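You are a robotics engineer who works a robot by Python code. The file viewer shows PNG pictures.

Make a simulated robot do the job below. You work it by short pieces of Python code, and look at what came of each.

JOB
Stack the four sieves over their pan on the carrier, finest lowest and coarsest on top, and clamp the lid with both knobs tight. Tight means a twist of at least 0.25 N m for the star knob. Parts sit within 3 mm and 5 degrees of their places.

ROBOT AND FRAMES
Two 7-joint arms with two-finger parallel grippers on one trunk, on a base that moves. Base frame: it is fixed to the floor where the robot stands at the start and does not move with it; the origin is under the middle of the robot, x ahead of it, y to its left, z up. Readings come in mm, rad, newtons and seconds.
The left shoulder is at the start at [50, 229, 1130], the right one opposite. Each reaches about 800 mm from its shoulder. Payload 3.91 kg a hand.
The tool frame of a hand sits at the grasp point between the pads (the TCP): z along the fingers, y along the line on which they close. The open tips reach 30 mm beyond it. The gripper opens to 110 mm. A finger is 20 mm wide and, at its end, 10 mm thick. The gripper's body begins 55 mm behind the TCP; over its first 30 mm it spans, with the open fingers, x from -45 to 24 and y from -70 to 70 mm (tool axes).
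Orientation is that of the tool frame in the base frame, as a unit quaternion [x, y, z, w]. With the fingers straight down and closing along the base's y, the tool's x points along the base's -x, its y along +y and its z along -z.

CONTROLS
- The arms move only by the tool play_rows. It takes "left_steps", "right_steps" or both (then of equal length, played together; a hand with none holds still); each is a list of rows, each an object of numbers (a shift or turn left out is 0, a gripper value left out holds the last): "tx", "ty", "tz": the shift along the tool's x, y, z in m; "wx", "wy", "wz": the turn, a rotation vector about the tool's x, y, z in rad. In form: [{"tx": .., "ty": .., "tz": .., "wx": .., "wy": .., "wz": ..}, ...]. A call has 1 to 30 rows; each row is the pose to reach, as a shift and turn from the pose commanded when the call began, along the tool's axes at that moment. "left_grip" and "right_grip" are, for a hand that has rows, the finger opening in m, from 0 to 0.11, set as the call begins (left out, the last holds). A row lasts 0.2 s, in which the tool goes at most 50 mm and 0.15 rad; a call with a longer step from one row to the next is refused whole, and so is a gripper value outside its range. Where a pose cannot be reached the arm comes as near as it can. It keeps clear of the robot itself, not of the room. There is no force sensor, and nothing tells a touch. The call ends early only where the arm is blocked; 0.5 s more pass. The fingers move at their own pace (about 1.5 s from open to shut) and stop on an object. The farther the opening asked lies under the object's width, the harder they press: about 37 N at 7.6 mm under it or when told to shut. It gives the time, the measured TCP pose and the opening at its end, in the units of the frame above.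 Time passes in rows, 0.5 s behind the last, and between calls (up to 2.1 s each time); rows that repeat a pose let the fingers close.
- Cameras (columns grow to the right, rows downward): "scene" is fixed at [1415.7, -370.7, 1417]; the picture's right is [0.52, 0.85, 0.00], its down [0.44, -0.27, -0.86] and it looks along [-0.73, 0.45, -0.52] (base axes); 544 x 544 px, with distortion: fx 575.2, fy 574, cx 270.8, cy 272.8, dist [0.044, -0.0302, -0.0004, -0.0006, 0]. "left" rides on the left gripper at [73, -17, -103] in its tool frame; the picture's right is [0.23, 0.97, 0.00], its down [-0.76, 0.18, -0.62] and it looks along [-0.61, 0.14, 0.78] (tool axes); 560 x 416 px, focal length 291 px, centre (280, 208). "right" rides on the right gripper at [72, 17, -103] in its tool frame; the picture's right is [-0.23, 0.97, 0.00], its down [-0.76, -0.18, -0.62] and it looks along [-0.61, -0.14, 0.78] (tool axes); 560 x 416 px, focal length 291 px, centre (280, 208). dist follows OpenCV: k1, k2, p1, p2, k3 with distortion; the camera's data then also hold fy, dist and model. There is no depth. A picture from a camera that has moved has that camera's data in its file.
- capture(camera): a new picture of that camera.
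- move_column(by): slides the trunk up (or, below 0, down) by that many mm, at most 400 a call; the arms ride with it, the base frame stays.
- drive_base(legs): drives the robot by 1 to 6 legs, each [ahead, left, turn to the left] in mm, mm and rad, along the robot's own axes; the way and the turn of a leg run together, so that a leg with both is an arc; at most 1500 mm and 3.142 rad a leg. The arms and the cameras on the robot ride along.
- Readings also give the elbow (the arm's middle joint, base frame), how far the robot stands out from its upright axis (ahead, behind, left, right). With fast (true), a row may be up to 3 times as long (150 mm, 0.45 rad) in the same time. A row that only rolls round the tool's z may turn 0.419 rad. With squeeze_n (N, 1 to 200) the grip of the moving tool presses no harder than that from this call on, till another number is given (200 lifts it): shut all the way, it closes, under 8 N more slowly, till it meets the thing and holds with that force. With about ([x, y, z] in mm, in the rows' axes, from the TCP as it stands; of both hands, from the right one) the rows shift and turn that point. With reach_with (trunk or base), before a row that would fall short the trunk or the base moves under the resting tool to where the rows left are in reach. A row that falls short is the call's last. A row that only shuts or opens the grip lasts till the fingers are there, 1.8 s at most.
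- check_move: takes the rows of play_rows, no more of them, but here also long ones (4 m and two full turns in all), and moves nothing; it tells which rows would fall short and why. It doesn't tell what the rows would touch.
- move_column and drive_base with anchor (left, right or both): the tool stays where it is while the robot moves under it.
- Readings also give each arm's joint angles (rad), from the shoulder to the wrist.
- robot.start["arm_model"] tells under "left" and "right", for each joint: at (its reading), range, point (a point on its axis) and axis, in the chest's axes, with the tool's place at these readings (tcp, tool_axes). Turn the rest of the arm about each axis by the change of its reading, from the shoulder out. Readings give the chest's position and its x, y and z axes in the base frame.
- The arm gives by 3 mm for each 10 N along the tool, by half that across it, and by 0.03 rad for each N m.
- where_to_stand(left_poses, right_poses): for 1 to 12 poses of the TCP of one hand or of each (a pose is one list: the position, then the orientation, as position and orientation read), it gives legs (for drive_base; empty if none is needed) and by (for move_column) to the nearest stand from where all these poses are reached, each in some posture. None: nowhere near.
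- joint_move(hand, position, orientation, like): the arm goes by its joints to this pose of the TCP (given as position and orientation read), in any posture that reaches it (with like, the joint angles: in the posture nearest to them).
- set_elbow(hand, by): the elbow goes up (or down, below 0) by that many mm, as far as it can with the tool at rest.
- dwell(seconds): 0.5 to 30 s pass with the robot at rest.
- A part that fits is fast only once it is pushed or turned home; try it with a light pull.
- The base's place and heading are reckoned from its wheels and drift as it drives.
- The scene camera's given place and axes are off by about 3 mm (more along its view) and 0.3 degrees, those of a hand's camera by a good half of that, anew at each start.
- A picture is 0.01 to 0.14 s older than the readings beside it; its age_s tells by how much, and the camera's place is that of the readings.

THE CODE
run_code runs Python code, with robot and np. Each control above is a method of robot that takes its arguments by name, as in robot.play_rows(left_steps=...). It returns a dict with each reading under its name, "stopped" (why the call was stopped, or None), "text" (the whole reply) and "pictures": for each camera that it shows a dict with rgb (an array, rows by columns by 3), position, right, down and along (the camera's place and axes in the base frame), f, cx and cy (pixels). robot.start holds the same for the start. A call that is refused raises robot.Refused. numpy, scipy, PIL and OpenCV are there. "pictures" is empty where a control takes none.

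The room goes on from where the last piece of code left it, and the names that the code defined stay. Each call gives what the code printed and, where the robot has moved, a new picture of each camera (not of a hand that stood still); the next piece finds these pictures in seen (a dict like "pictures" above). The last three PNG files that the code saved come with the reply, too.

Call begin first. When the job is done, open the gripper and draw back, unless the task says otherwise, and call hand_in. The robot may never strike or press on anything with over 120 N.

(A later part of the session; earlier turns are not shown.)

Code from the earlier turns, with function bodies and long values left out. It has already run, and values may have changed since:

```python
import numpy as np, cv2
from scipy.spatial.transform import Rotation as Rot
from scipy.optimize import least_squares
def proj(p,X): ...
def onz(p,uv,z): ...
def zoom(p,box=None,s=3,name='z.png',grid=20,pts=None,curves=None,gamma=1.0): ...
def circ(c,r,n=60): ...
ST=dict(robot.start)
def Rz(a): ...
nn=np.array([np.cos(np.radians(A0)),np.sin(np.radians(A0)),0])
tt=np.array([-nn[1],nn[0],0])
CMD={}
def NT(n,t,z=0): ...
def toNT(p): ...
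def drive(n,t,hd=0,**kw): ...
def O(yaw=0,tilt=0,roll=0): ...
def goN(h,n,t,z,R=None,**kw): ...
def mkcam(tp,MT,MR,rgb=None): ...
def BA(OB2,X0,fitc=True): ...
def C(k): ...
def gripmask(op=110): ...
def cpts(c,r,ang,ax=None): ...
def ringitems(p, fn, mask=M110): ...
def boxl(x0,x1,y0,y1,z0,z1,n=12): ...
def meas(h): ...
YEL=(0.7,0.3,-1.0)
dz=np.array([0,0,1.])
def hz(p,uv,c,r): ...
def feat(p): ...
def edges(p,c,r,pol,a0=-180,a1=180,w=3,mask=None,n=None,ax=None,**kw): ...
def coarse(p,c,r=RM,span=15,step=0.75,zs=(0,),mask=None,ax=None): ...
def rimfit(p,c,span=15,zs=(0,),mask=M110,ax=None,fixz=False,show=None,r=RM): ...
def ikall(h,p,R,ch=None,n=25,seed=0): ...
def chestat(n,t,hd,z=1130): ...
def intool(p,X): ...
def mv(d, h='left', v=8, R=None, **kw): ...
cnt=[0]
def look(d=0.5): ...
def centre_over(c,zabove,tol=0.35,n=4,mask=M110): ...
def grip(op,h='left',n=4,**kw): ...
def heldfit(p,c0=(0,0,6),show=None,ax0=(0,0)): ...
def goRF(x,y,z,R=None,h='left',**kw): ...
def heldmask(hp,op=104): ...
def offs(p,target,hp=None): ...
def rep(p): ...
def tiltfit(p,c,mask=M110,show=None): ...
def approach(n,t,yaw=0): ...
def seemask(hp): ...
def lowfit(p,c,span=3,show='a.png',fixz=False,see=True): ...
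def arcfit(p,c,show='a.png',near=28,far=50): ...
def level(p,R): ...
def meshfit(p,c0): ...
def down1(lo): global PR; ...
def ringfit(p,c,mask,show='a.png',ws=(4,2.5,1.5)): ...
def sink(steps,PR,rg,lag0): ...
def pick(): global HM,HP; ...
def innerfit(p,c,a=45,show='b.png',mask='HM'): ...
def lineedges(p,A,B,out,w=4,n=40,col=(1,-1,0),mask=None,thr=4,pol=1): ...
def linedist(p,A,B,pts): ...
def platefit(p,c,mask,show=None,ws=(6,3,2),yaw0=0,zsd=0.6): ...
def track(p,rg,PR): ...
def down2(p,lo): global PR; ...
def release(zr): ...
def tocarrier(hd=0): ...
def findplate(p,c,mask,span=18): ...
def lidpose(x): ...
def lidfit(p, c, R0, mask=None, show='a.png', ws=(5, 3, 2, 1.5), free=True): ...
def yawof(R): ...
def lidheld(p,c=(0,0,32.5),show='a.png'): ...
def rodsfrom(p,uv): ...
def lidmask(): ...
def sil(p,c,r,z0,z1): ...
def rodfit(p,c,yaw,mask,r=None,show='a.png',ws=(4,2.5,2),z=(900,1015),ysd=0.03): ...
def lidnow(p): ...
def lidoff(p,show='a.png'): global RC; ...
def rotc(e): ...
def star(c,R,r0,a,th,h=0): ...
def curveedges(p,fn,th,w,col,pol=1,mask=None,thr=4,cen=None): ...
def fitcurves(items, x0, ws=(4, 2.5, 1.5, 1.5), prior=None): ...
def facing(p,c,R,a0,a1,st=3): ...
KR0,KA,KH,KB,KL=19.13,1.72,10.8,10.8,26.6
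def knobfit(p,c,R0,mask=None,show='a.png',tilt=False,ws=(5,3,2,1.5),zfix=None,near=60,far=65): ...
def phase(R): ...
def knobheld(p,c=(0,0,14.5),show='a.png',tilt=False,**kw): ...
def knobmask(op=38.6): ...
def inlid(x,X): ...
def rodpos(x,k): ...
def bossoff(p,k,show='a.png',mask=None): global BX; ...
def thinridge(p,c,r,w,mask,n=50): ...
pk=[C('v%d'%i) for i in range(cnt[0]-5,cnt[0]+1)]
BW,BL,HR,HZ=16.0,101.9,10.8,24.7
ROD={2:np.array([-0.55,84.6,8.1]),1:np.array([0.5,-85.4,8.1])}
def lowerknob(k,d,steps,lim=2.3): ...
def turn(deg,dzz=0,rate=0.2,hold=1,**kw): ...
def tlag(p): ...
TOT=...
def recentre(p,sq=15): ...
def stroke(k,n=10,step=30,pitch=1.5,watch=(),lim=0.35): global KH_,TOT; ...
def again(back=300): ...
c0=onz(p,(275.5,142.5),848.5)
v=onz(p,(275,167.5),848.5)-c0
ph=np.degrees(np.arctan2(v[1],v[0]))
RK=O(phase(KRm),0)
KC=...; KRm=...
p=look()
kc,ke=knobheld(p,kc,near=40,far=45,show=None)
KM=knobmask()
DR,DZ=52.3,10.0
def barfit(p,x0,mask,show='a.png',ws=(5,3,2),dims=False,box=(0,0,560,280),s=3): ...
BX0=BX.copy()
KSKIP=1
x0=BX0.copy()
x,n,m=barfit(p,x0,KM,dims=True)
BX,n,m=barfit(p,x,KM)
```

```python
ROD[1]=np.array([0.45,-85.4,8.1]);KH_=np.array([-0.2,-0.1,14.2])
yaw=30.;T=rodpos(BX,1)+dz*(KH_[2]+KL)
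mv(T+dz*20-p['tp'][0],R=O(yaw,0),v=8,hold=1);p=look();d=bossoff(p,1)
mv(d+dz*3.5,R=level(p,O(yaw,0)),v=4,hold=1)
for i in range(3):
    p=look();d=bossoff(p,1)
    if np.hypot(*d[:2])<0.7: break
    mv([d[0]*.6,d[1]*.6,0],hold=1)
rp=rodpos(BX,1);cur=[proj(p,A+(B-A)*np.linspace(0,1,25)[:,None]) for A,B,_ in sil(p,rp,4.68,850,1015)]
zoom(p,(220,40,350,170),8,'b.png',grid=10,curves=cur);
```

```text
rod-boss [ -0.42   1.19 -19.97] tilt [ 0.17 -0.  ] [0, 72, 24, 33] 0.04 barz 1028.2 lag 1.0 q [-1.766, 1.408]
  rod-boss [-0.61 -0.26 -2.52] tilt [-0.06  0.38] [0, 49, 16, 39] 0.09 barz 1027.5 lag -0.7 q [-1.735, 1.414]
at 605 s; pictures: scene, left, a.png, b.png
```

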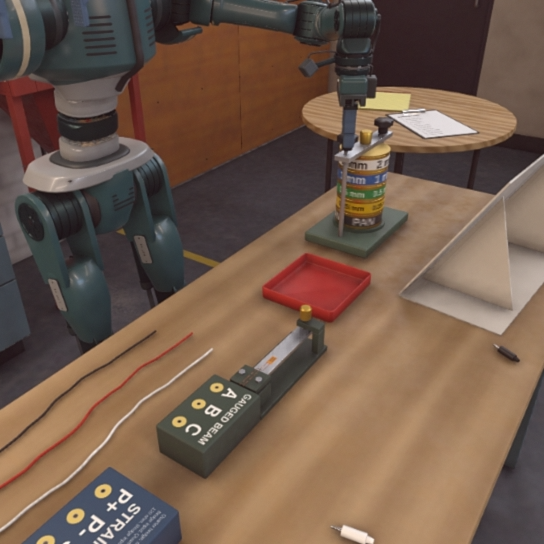

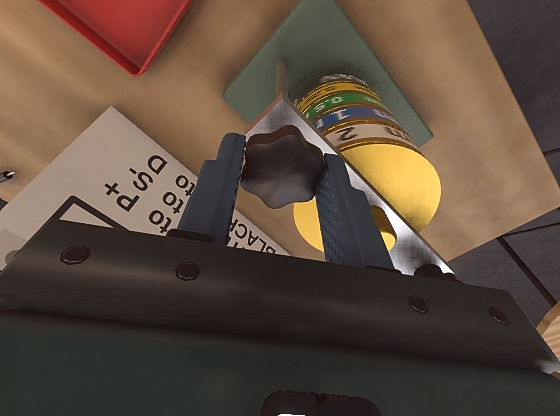

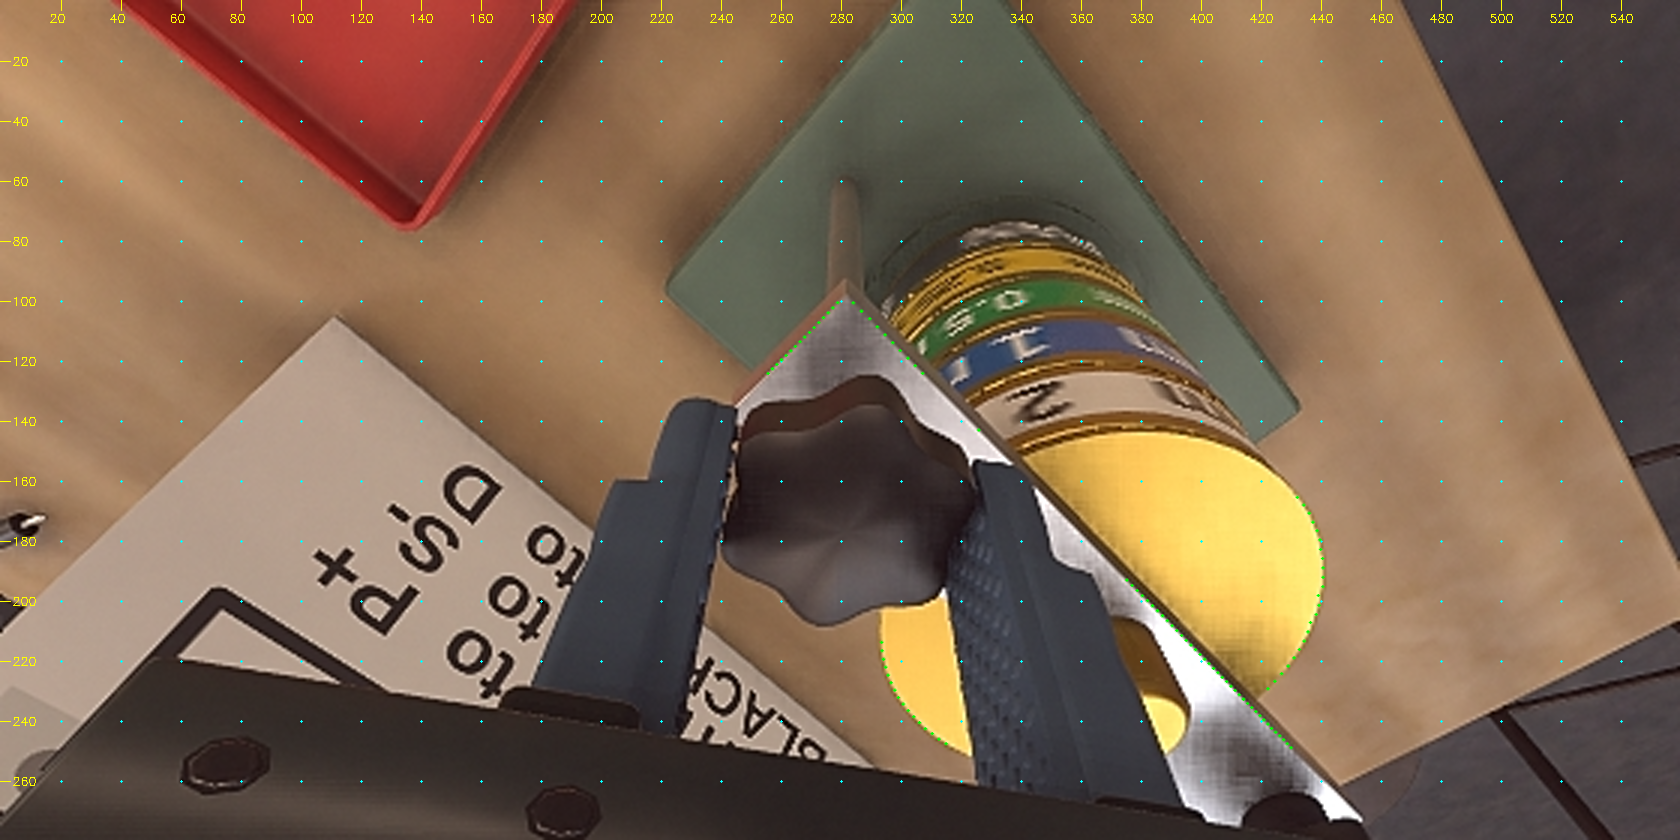

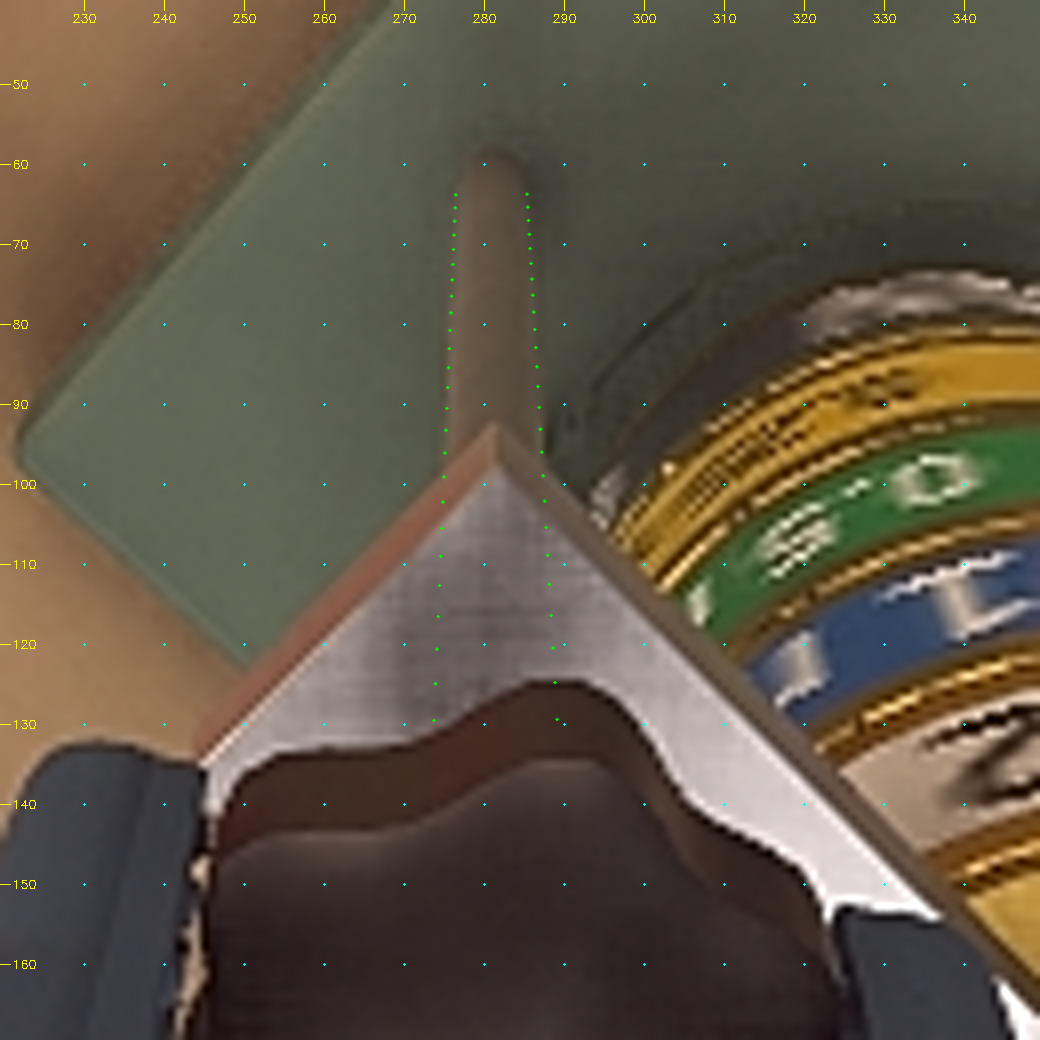

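```python
mv([d[0]*.5,d[1]*.5,0],R=level(p,O(yaw,0)),hold=1);p=look(0);d=bossoff(p,1)
p,d,ref=lowerknob(1,d,[1.2,1.2,1.2,1.2,1.2,1.2,1.2,1.2]);knobheld(p,kc,near=40,far=45,show='b.png');
```

```text
rod-boss [-0.7  -0.43 -3.51] tilt [-0.13 -0.35] [0, 51, 19, 39] 0.1 barz 1027.5 lag 0.3 q [-1.745, 1.408]
  rod-boss [ 0.28  0.38 -2.57] tilt [-0.18 -0.27] [0, 41, 15, 38] 0.05 barz 1028.2 lag 1.3 q [-1.744, 1.412]
     push 0.3
  rod-boss [ 0.21  0.03 -1.13] tilt [-0.15 -0.35] [0, 44, 14, 40] 0.08 barz 1027.6 lag 0.5 q [-1.742, 1.412]
     push 0.0
  rod-boss [0.28 0.34 0.03] tilt [-0.21 -0.36] [0, 43, 12, 39] 0.08 barz 1028.3 lag 1.2 q [-1.738, 1.412]
     push 0.1
  rod-boss [0.21 0.12 1.35] tilt [-0.17 -0.37] [0, 43, 12, 38] 0.15 barz 1028.2 lag 1.0 q [-1.737, 1.412]
     push -0.1
  rod-boss [ 0.1  -0.14  2.02] tilt [-0.11 -0.34] [0, 43, 13, 37] 0.04 barz 1027.7 lag 1.0 q [-1.735, 1.41]
     push 0.5
  rod-boss [-0.03 -0.24  2.33] tilt [-0.18 -0.34] [0, 43, 13, 37] 0.07 barz 1028.0 lag 2.2 q [-1.735, 1.41]
     push 1.4
  rod-boss [ 0.02 -0.26  2.33] tilt [-0.17 -0.26] [0, 43, 13, 37] 0.05 barz 1028.0 lag 3.4 q [-1.735, 1.41]
     push 2.6
  knob fit [31, 27] 0.1
  knob in tool [-0.22 -0.09 14.1 ] [ 0.   -0.   -0.14]
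at 609 s; pictures: scene, left, a.png, b.png
```

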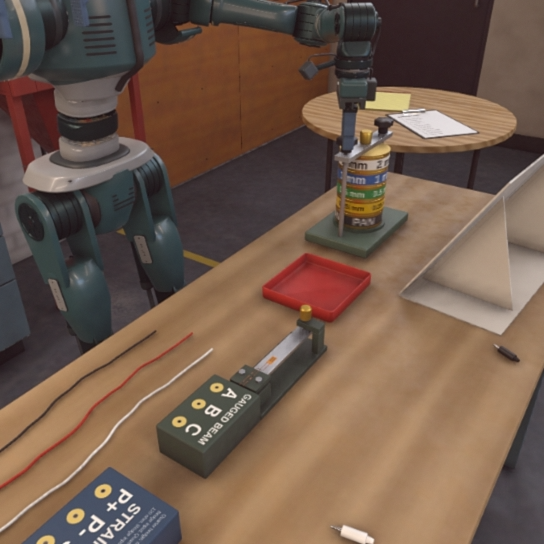

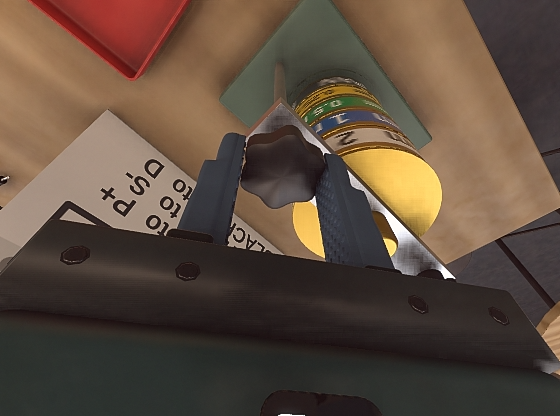

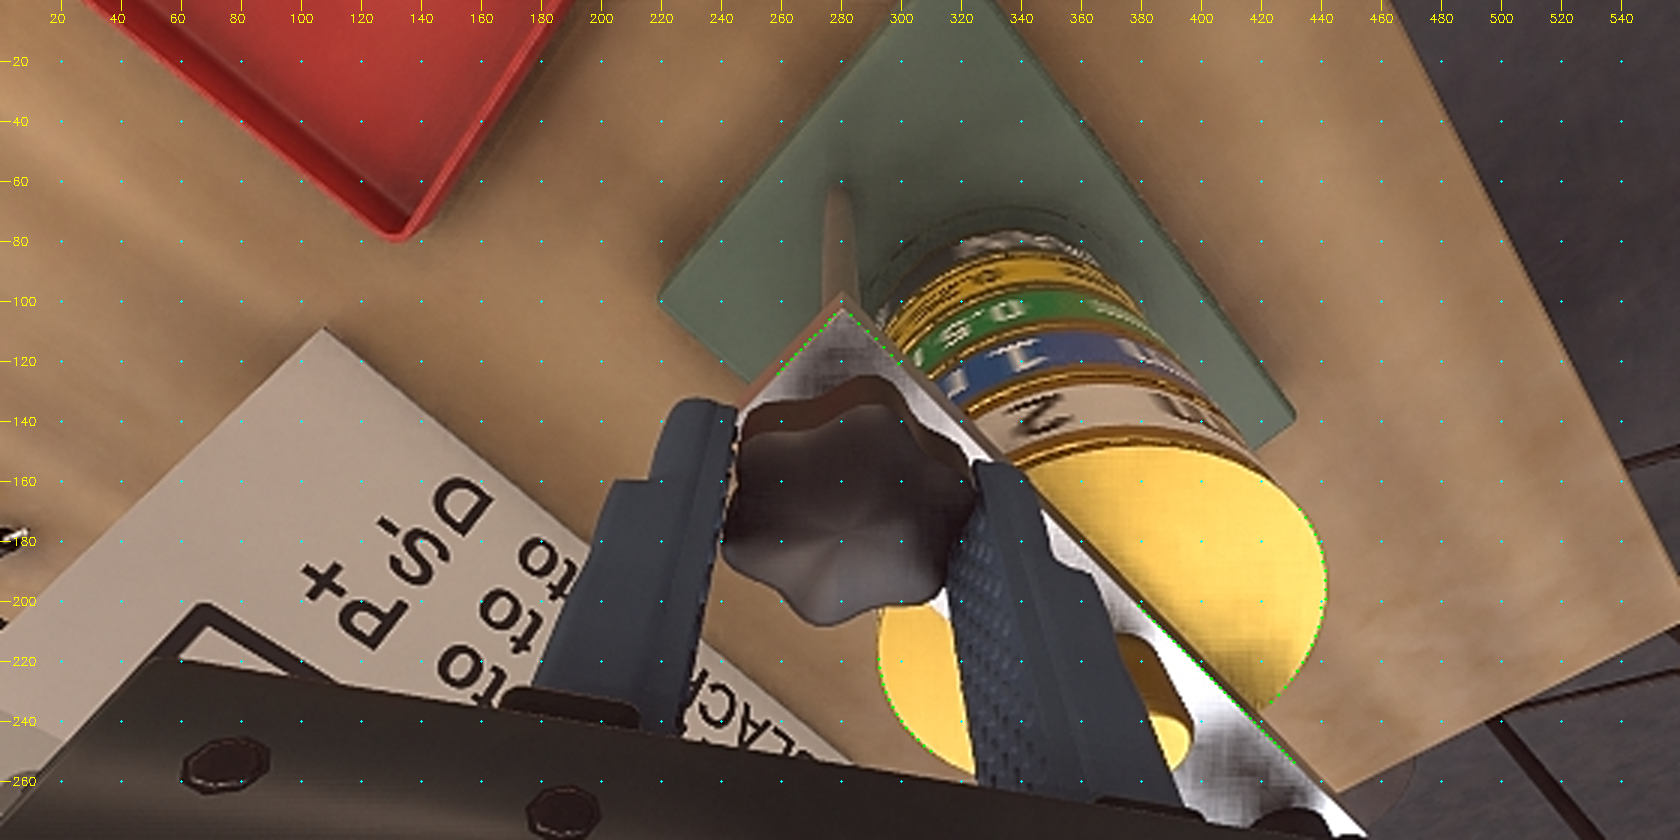

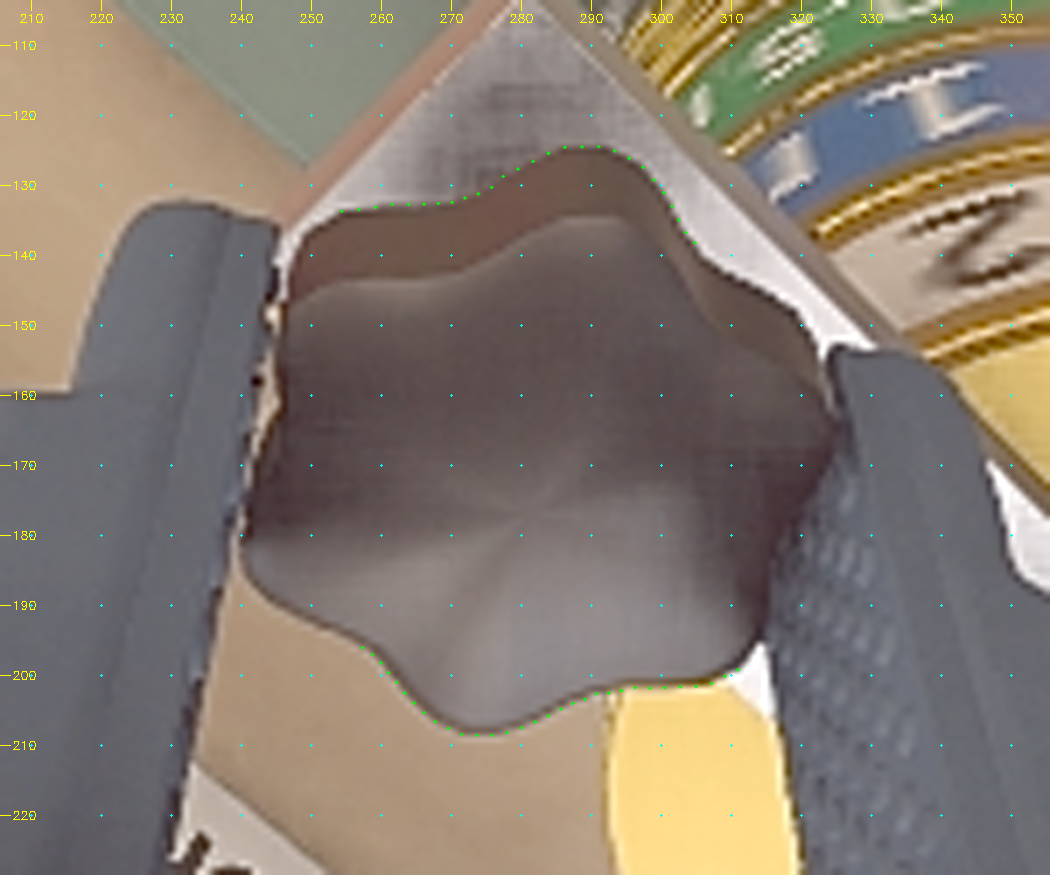

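```python
TOT2=TOT;TOT=0
p,hit=stroke(1,n=8,pitch=1.2,lim=1.0)
zs=[]
for s in(2.5,1.5,1.5):
    mv([0,0,s],v=2,hold=1);p=look(0);print('z',round(p['tp'][0][2],1),'lag',round(p['tp'][0][2]-CMD['left'][0][2],1))
knobheld(p,kc,near=40,far=45,show='b.png');
```

```text
knob fit [31, 27] 0.1
  knob in tool [-0.22 -0.09 14.1 ] [ 0.   -0.   -0.13]
[(30, 0.02, 1074.3, 38.1), (60, 0.03, 1074.5, 38.1), (90, 0.02, 1074.1, 38.1), (120, -0.0, 1074.6, 38.1), (150, -0.14, 1074.2, 38.1), (180, -0.11, 1074.0, 38.1), (210, -0.22, 1073.6, 38.1), (240, -0.01, 1073.6, 38.1)] q7 -2.766 
  knob fit [31, 20] 0.09
  knob in tool [-0.31 -0.08 14.31] [ 0.   -0.    0.23]
z 1073.6 lag 0.8
z 1074.5 lag 0.1
z 1074.5 lag -1.4
  knob fit [31, 22] 0.08
  knob in tool [-0.27 -0.06 14.23] [ 0.   -0.    0.35]
at 619 s; pictures: scene, left, b.png
```

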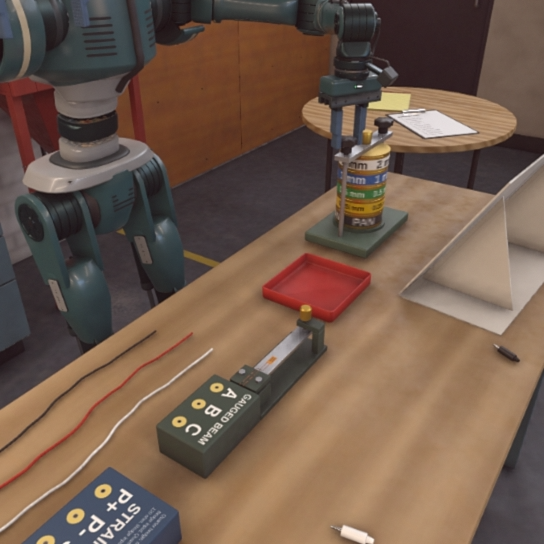

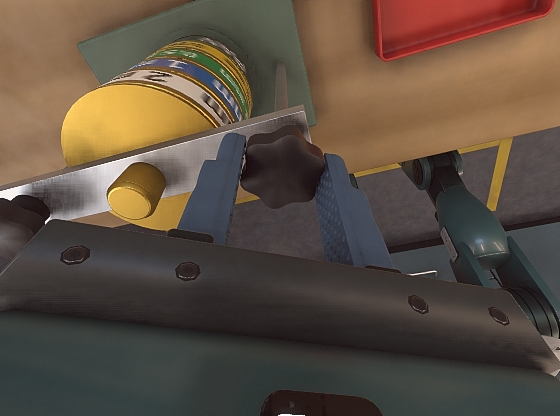

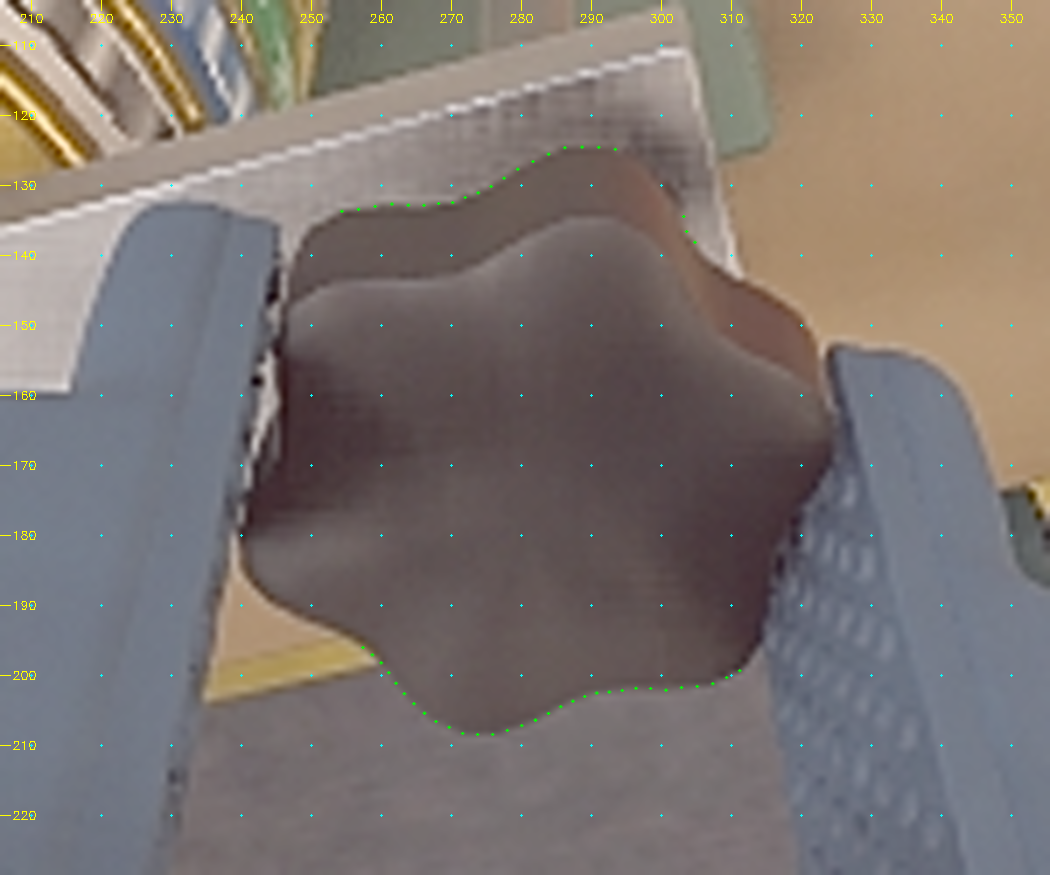

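```python
ds=[bossoff(C('v%d'%i),1,show=None)[2] for i in range(cnt[0]-3,cnt[0]+1)];print(ds)
assert ds[0]-ds[-1]<0.6
mv([0,0,-2.3],v=2,hold=1)
for s_ in range(4):
    p,z0=again();p,hit=stroke(1,watch=(1,2),lim=0.65)
    if hit: break
```

```text
rod-boss [ 0.4  -0.09  2.85] tilt [-0.04 -0.15] [74, 15, 5, 23] 0.15 barz 1027.5 lag -2.2 q [-1.648, -2.763]
  rod-boss [0.34 0.03 2.75] tilt [-0.07 -0.15] [72, 15, 5, 19] 0.14 barz 1027.4 lag -2.2 q [-1.648, -2.763]
  rod-boss [ 0.36 -0.02  2.83] tilt [-0.13 -0.23] [73, 15, 4, 21] 0.13 barz 1028.3 lag -1.4 q [-1.648, -2.763]
  rod-boss [ 0.34 -0.15  2.82] tilt [-0.15 -0.22] [73, 15, 6, 20] 0.13 barz 1028.3 lag -1.4 q [-1.648, -2.763]
[np.float64(2.849366783058713), np.float64(2.753360907541719), np.float64(2.827681398591949), np.float64(2.8154022123148934)]
opening 62.2
  knob fit [44, 41] 0.11
  knob in tool [-0.71  0.44 15.19] [ 0.    0.   -0.06]
  knob fit [44, 41] 0.08
  knob in tool [-0.02  0.07 14.12] [ 0.   -0.   -0.01]
opening 38.5
  knob fit [31, 27] 0.09
  knob in tool [ 0.42 -0.06 14.05] [-0.   -0.    0.17]
  rod-boss [ 0.27 -0.29  3.99] tilt [-0.02 -0.19] [0, 44, 12, 37] 0.11 barz 1027.8 lag 0.4 q [-1.723, 1.405]
  rod-boss [ 0.12 -0.22  4.01] tilt [ 0.04 -0.15] [18, 80, 6, 26] 0.09 barz 1027.6 lag 0.3 q [-1.717, 0.881]
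[(270, -0.25, 1073.1, 38.5), (300, -0.18, 1072.8, 38.5), (330, -0.42, 1072.6, 38.5), (360, -0.19, 1073.7, 38.5), (390, -0.36, 1073.1, 38.3), (420, -0.45, 1071.7, 38.3), (450, -0.49, 1072.2, 38.3), (480, -0.4, 1071.9, 38.3), (510, -0.49, 1071.3, 38.3), (540, -0.2, 1072.5, 38.3)] q7 -2.773 
  knob fit [31, 17] 0.07
  knob in tool [ 0.09 -0.02 14.38] [-0.   -0.   -0.78]
opening 62.1
  knob fit [43, 41] 0.09
  knob in tool [ 0.82  0.18 14.16] [-0.   -0.   -0.97]
  knob fit [43, 41] 0.09
  knob in tool [ 0.02  0.05 14.21] [-0.   -0.   -0.92]
opening 39.3
  knob fit [31, 27] 0.07
  knob in tool [-0.51 -0.09 14.24] [-0.   -0.   -0.96]
  rod-boss [-0.09  0.02  4.87] tilt [-0.12 -0.24] [0, 41, 2, 35] 0.05 barz 1028.2 lag 1.5 q [-1.726, 1.407]
  rod-boss [ 0.19 -0.13  5.06] tilt [-0.15 -0.28] [17, 76, 5, 26] 0.08 barz 1027.5 lag 0.7 q [-1.719, 0.883]
[(570, -0.29, 1072.6, 39.3), (600, -0.27, 1072.5, 39.3), (630, -0.51, 1071.6, 39.3), (660, -0.2, 1072.4, 39.3), (690, -0.47, 1071.0, 39.3), (720, -0.36, 1071.2, 39.3), (750, -0.19, 1071.6, 39.3), (780, -0.27, 1070.7, 39.3), (810, -0.17, 1071.3, 39.3), (840, -0.34, 1071.0, 39.3)] q7 -2.77 
  knob fit [31, 18] 0.08
  knob in tool [-0.55 -0.06 14.43] [ 0.   -0.   -0.92]
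opening 62.2
  knob fit [44, 41] 0.09
  knob in tool [-0.63 -0.08 15.08] [-0.   -0.   -1.06]
  knob fit [44, 41] 0.1
  knob in tool [-0.01 -0.57 14.3 ] [-0.    0.   -0.12]
  knob fit [44, 41] 0.09
  knob in tool [-0.04  0.43 14.09] [-0.  -0.  -0.1]
opening 38.5
  knob fit [31, 27] 0.09
  knob in tool [ 0.25 -0.09 13.99] [-0.  -0.  -0.1]
  rod-boss [ 0.11 -0.45  6.65] tilt [-0.22 -0.23] [0, 38, 7, 34] 0.09 barz 1028.5 lag 2.1 q [-1.724, 1.422]
  rod-boss [-0.01 -0.27  6.71] tilt [-0.19 -0.02] [18, 75, 6, 26] 0.08 barz 1028.2 lag 1.8 q [-1.7, 0.897]
[(870, -0.58, 1070.7, 38.5), (900, -0.37, 1070.7, 38.5), (930, -0.42, 1070.3, 38.5), (960, -0.46, 1070.3, 38.5), (990, -0.51, 1070.1, 38.5), (1020, -0.5, 1070.0, 38.5), (1050, -0.5, 1069.5, 38.5), (1080, -0.6, 1069.5, 38.5), (1110, -0.55, 1069.9, 38.5), (1140, -0.22, 1070.0, 38.5)] q7 -2.752 
  knob fit [31, 15] 0.12
  knob in tool [ 0.01 -0.06 14.21] [-0.   -0.    0.34]
opening 61.6
  knob fit [44, 41] 0.11
  knob in tool [ 0.33  0.51 14.17] [-0.   -0.    0.08]
  knob fit [43, 41] 0.09
  knob in tool [ 0.15 -0.01 13.53] [-0.   -0.    0.08]
opening 38.7
  knob fit [30, 27] 0.09
  knob in tool [ 0.15 -0.07 13.79] [ 0. -0.  0.]
  rod-boss [ 0.11 -0.41  7.76] tilt [-0.11 -0.14] [0, 39, 9, 33] 0.09 barz 1028.3 lag 2.0 q [-1.717, 1.424]
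  rod-boss [ 0.05 -0.26  7.87] tilt [-0.17 -0.12] [18, 74, 5, 27] 0.08 barz 1028.7 lag 2.4 q [-1.71, 0.899]
[(1170, -0.28, 1069.2, 38.7), (1200, -0.16, 1069.2, 38.7), (1230, -0.5, 1069.5, 38.7), (1260, -0.42, 1069.0, 38.7), (1290, -0.32, 1068.9, 38.7), (1320, -0.33, 1069.1, 38.7), (1350, -0.35, 1068.6, 38.7), (1380, -0.45, 1069.3, 38.7), (1410, -0.69, 1068.9, 38.7), (1440, -0.42, 1068.8, 38.7)] q7 -2.758 
  knob fit [31, 17] 0.1
  knob in tool [-0.23 -0.05 14.03] [ 0.   -0.   -1.37]
at 700 s; pictures: scene, left, a.png, b.png
```

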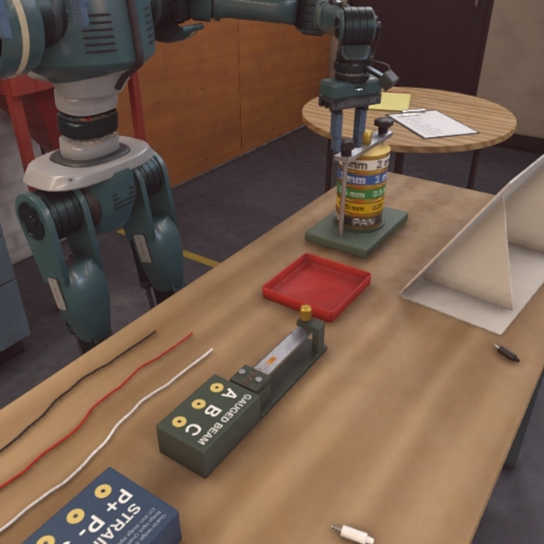

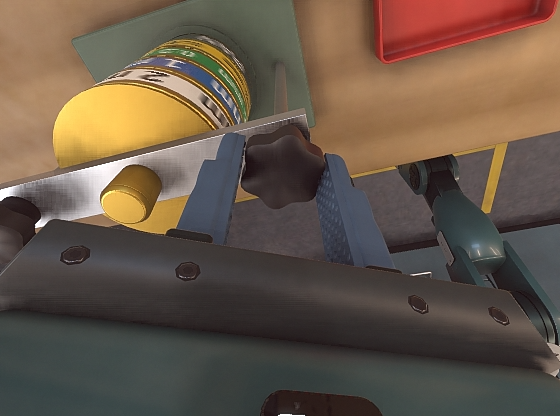

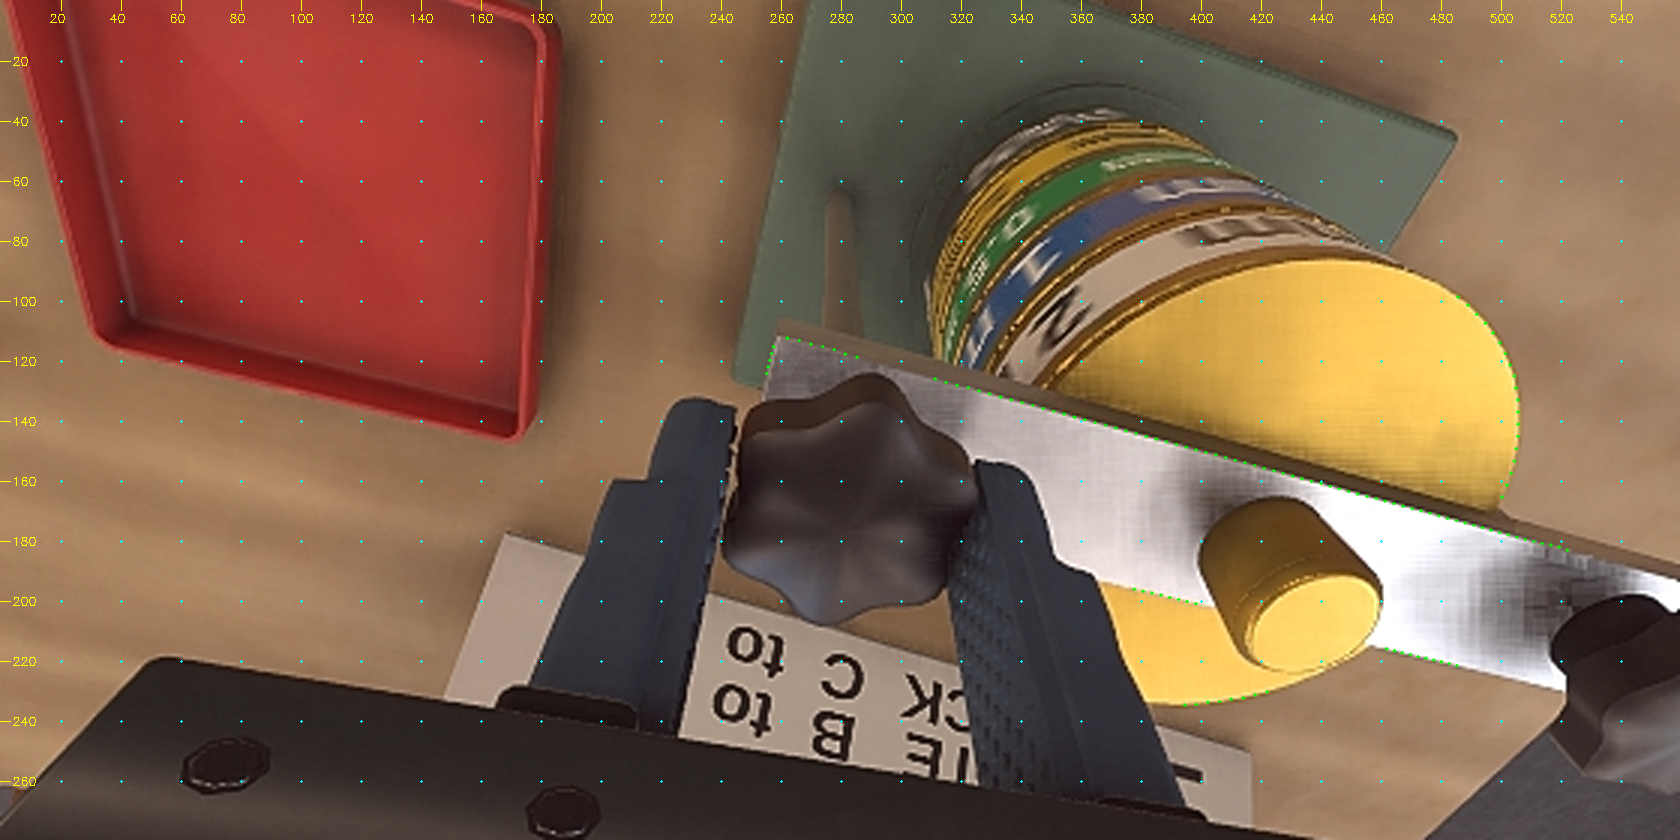

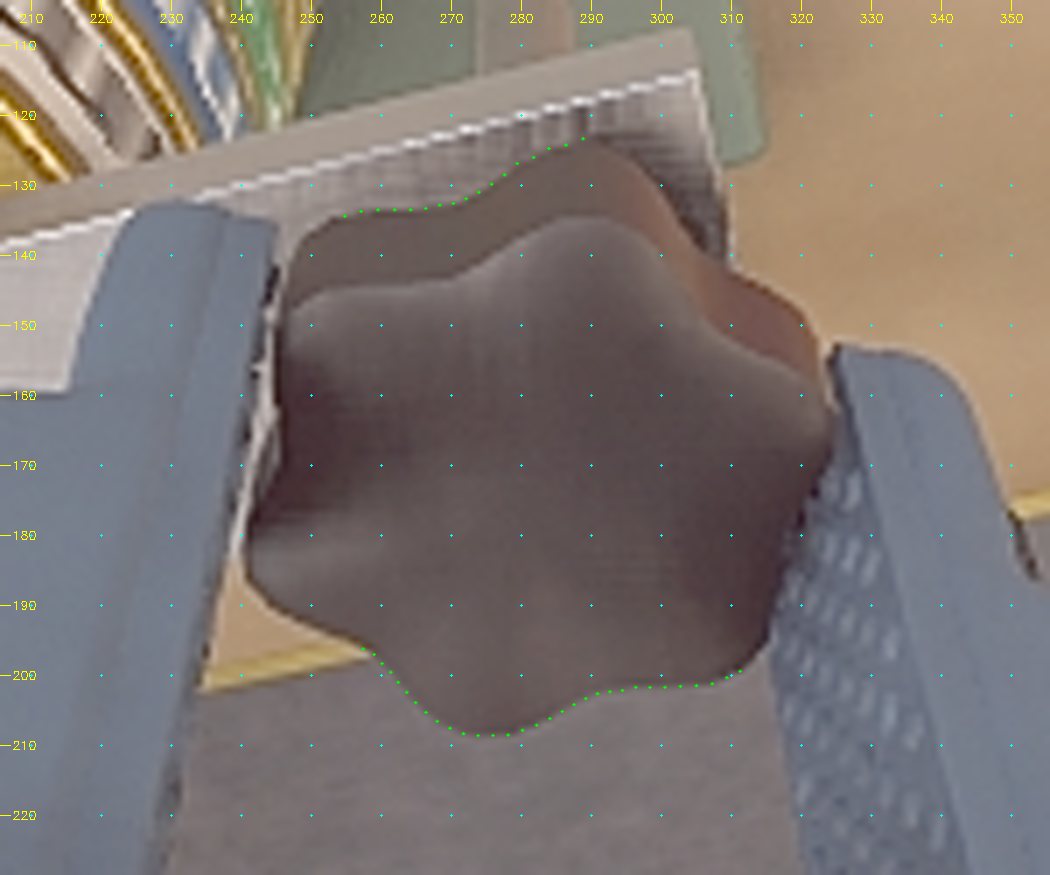

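```python
import inspect
p=look()
print(tlag(p), p['tp'][0], TOT)
```

```text
[ 0.09  0.12 -0.52] [ 571.13  320.24 1068.77] 1440
at 700 s; pictures: scene
```

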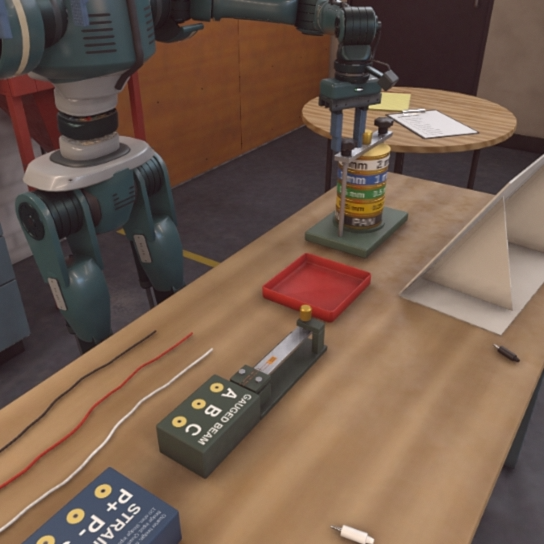

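```python
p,z0=again(300)
print(z0,tlag(p),ST['left_opening'],ST['left_joint angles'])
kc,ke=knobheld(p,(0,0,14),near=40,far=45,show='b.png')
KH_=kc+[0,0,0.2]
bossoff(p,1)
zoom(p,(0,0,560,416),2,'c.png')
```

```text
opening 61.7
  knob fit [44, 41] 0.08
  knob in tool [-0.35  0.63 13.64] [ 0.    0.   -1.65]
  knob fit [44, 40] 0.08
  knob in tool [ 0.99  0.28 13.21] [0.   0.   0.19]
  knob fit [43, 40] 0.08
  knob in tool [-0.44 -0.18 14.47] [ 0.   -0.    0.16]
opening 39.0
1.7467102157413592 [ 0.01  0.1  -0.42] 39.0 [1.312, 0.623, -1.237, 1.545, 1.358, -1.749, 2.491]
  knob fit [30, 27] 0.09
  knob in tool [-0.56 -0.09 14.68] [ 0.   -0.    0.07]
  rod-boss [ 0.95 -0.86  8.88] tilt [-0.22 -0.39] [3, 16, 14, 3] 0.04 barz 1028.3 lag 1.8 q [-1.749, 2.491]
at 711 s; pictures: scene, left, b.png, a.png, c.png
```

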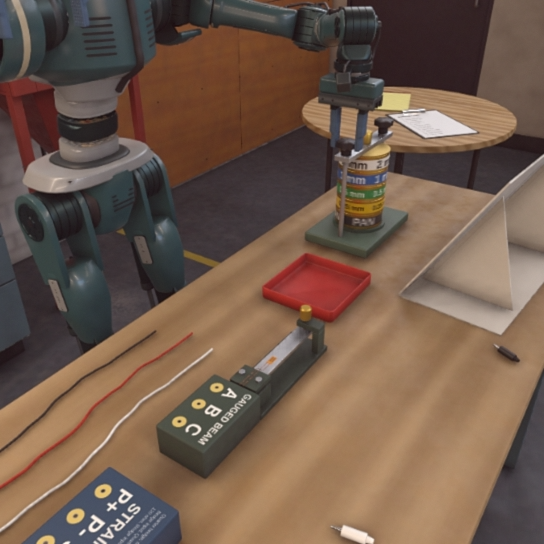

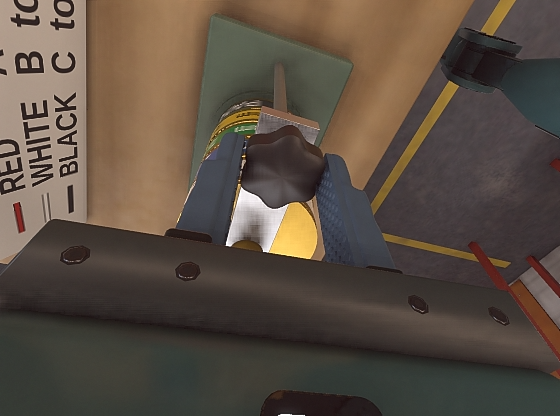

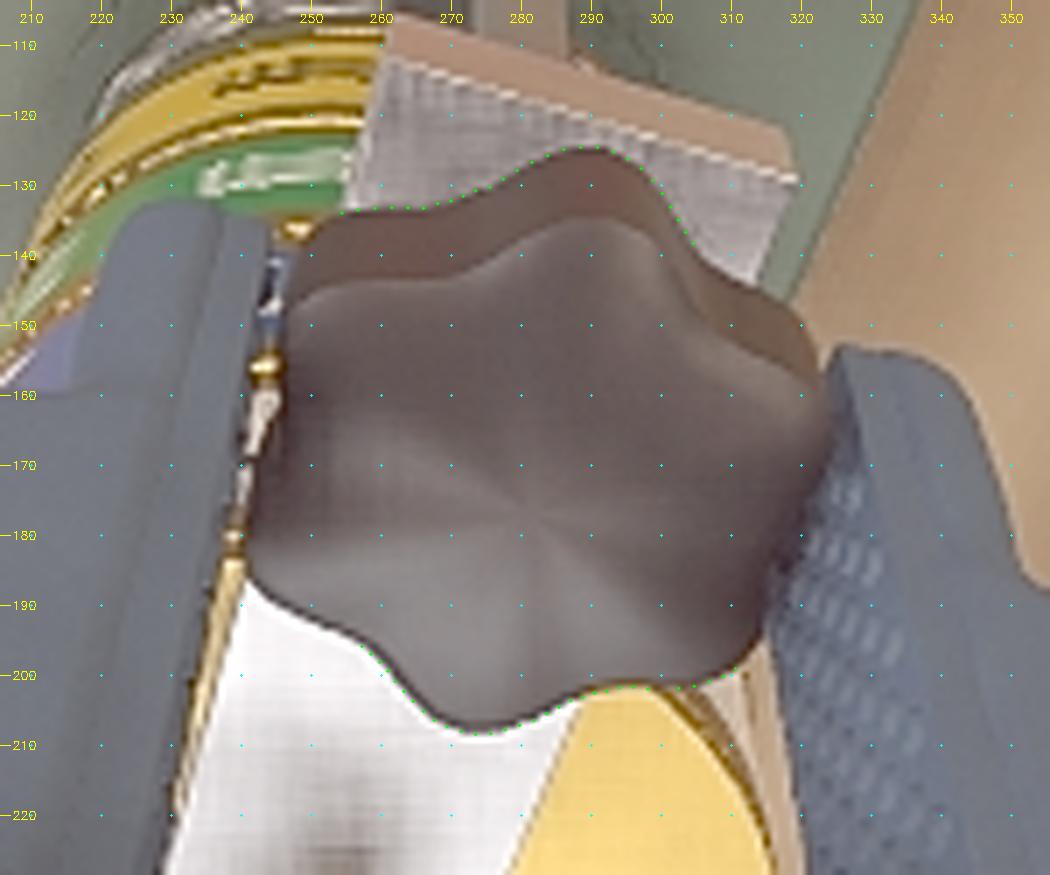

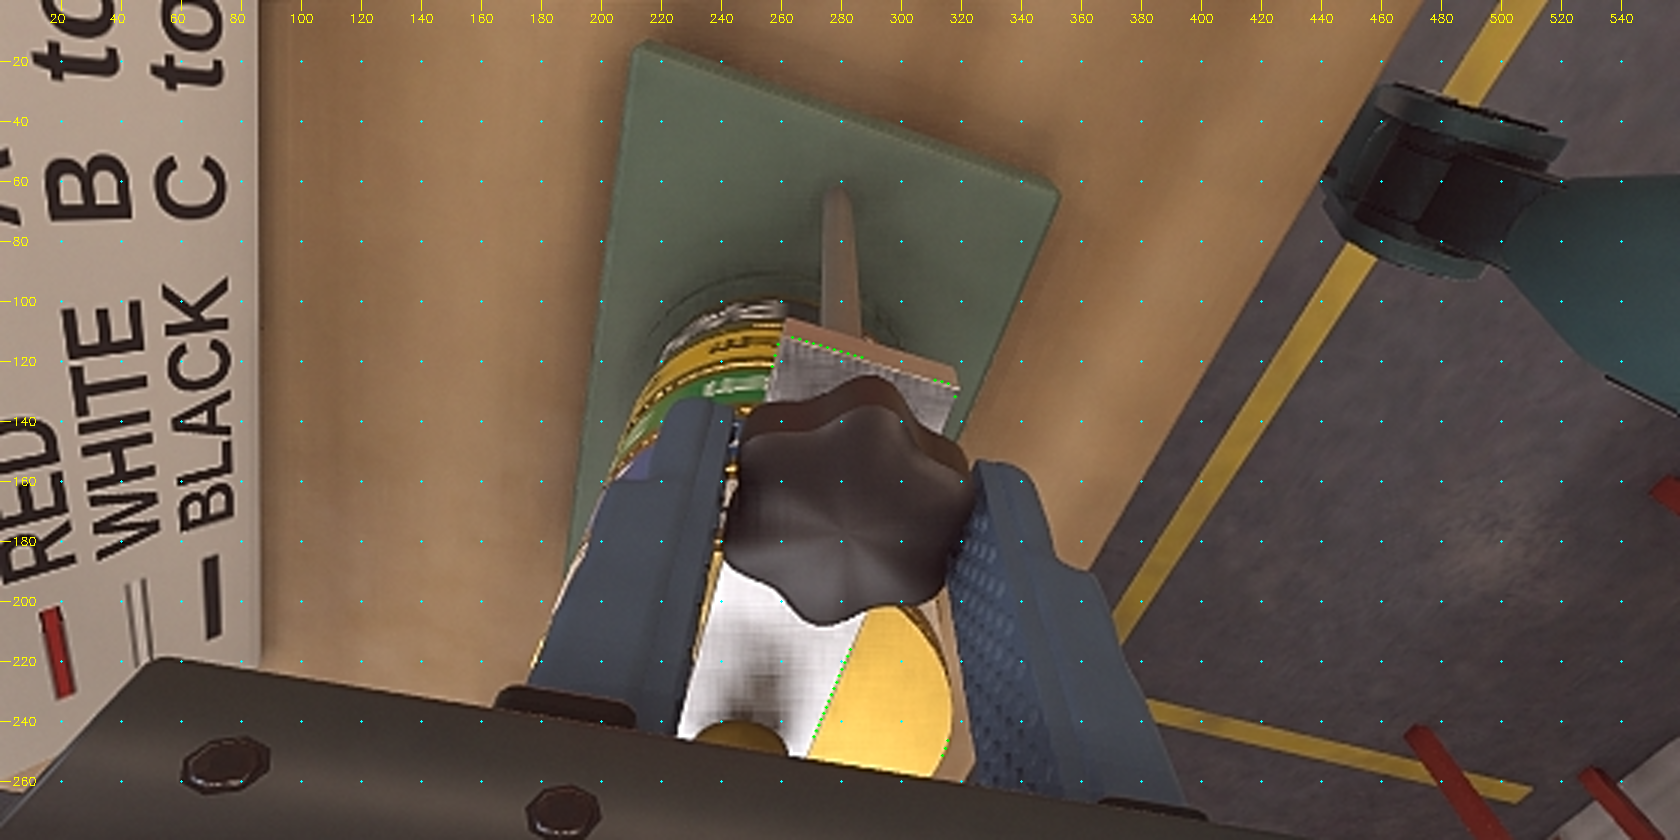

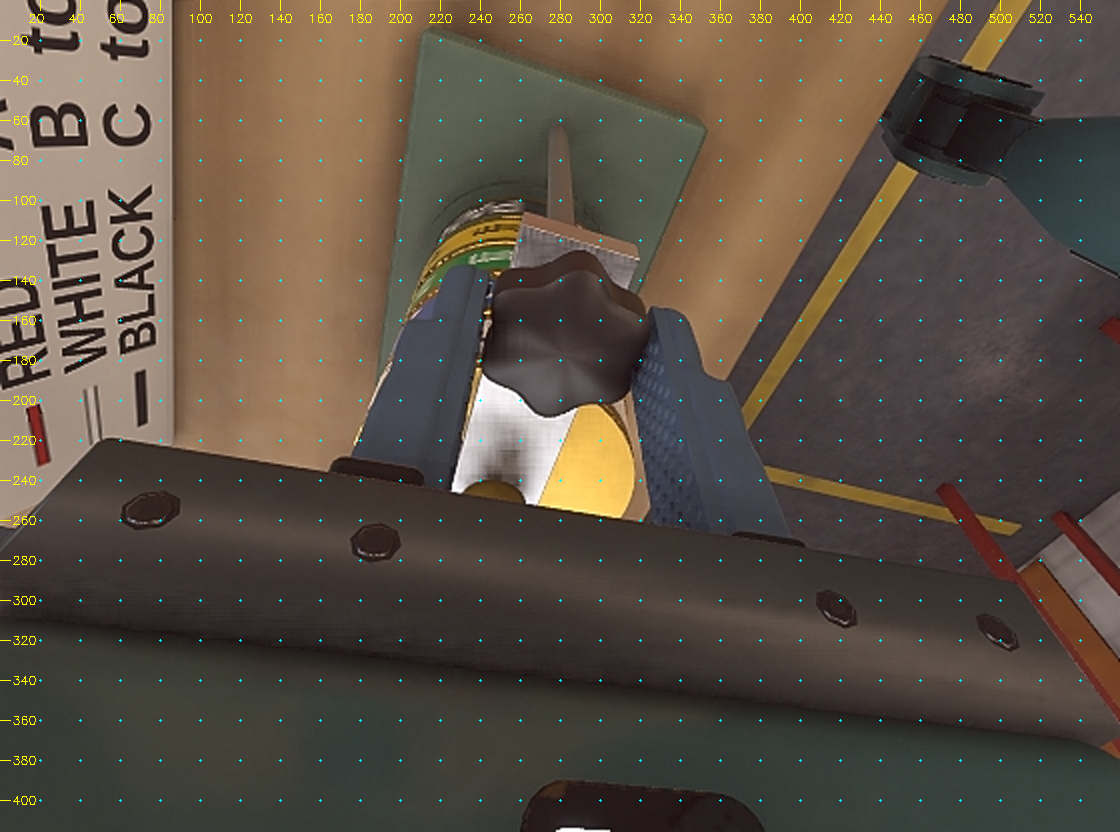

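```python
def fine(n=12,step=10,lim=0.15,pitch=1.5):
    global TOT
    p=look(0);o0=ST['left_opening'];hit=False
    import io,contextlib
    for i in range(n):
        turn(step,-pitch*step/360,rate=0.12,hold=2);TOT+=step;p=look(0);lg=tlag(p)
        with contextlib.redirect_stdout(io.StringIO()):
            try: kc,ke=knobheld(p,(0,0,14.3),near=40,far=45,show='b.png')
            except Exception: kc,ke=np.zeros(3),np.zeros(3)
        print(TOT,'lag',lg,'op',ST['left_opening'],'dz',round(p['tp'][0][2]-CMD['left'][0][2],2),'knob',kc,round(ke[2],2),'q7',ST['left_joint angles'][6])
        if lg[2]>lim or ST['left_opening']-o0>0.4 or ke[2]<-3: hit=True;break
    return p,hit
p,hit=fine(12)
```

```text
1450 lag [0.09 0.16 0.08] op 39.0 dz 2.15 knob [-0.54 -0.07 14.68] -0.07 q7 2.327
1460 lag [-0.1   0.13 -0.  ] op 39.0 dz 2.1 knob [-0.58 -0.09 14.68] -0.29 q7 2.155
1470 lag [-0.04  0.29  0.08] op 39.0 dz 2.06 knob [-0.53 -0.11 14.6 ] -0.43 q7 1.983
1480 lag [-0.12  0.05  0.09] op 39.0 dz 2.59 knob [-0.58 -0.07 14.6 ] -0.48 q7 1.805
1490 lag [-0.13  0.2  -0.02] op 39.0 dz 1.49 knob [-0.66 -0.11 14.49] -1.46 q7 1.632
1500 lag [-0.14  0.36  0.05] op 38.4 dz 2.08 knob [-1.23 -0.11 14.47] -10.8 q7 1.463
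at 717 s; pictures: scene, left, b.png
```

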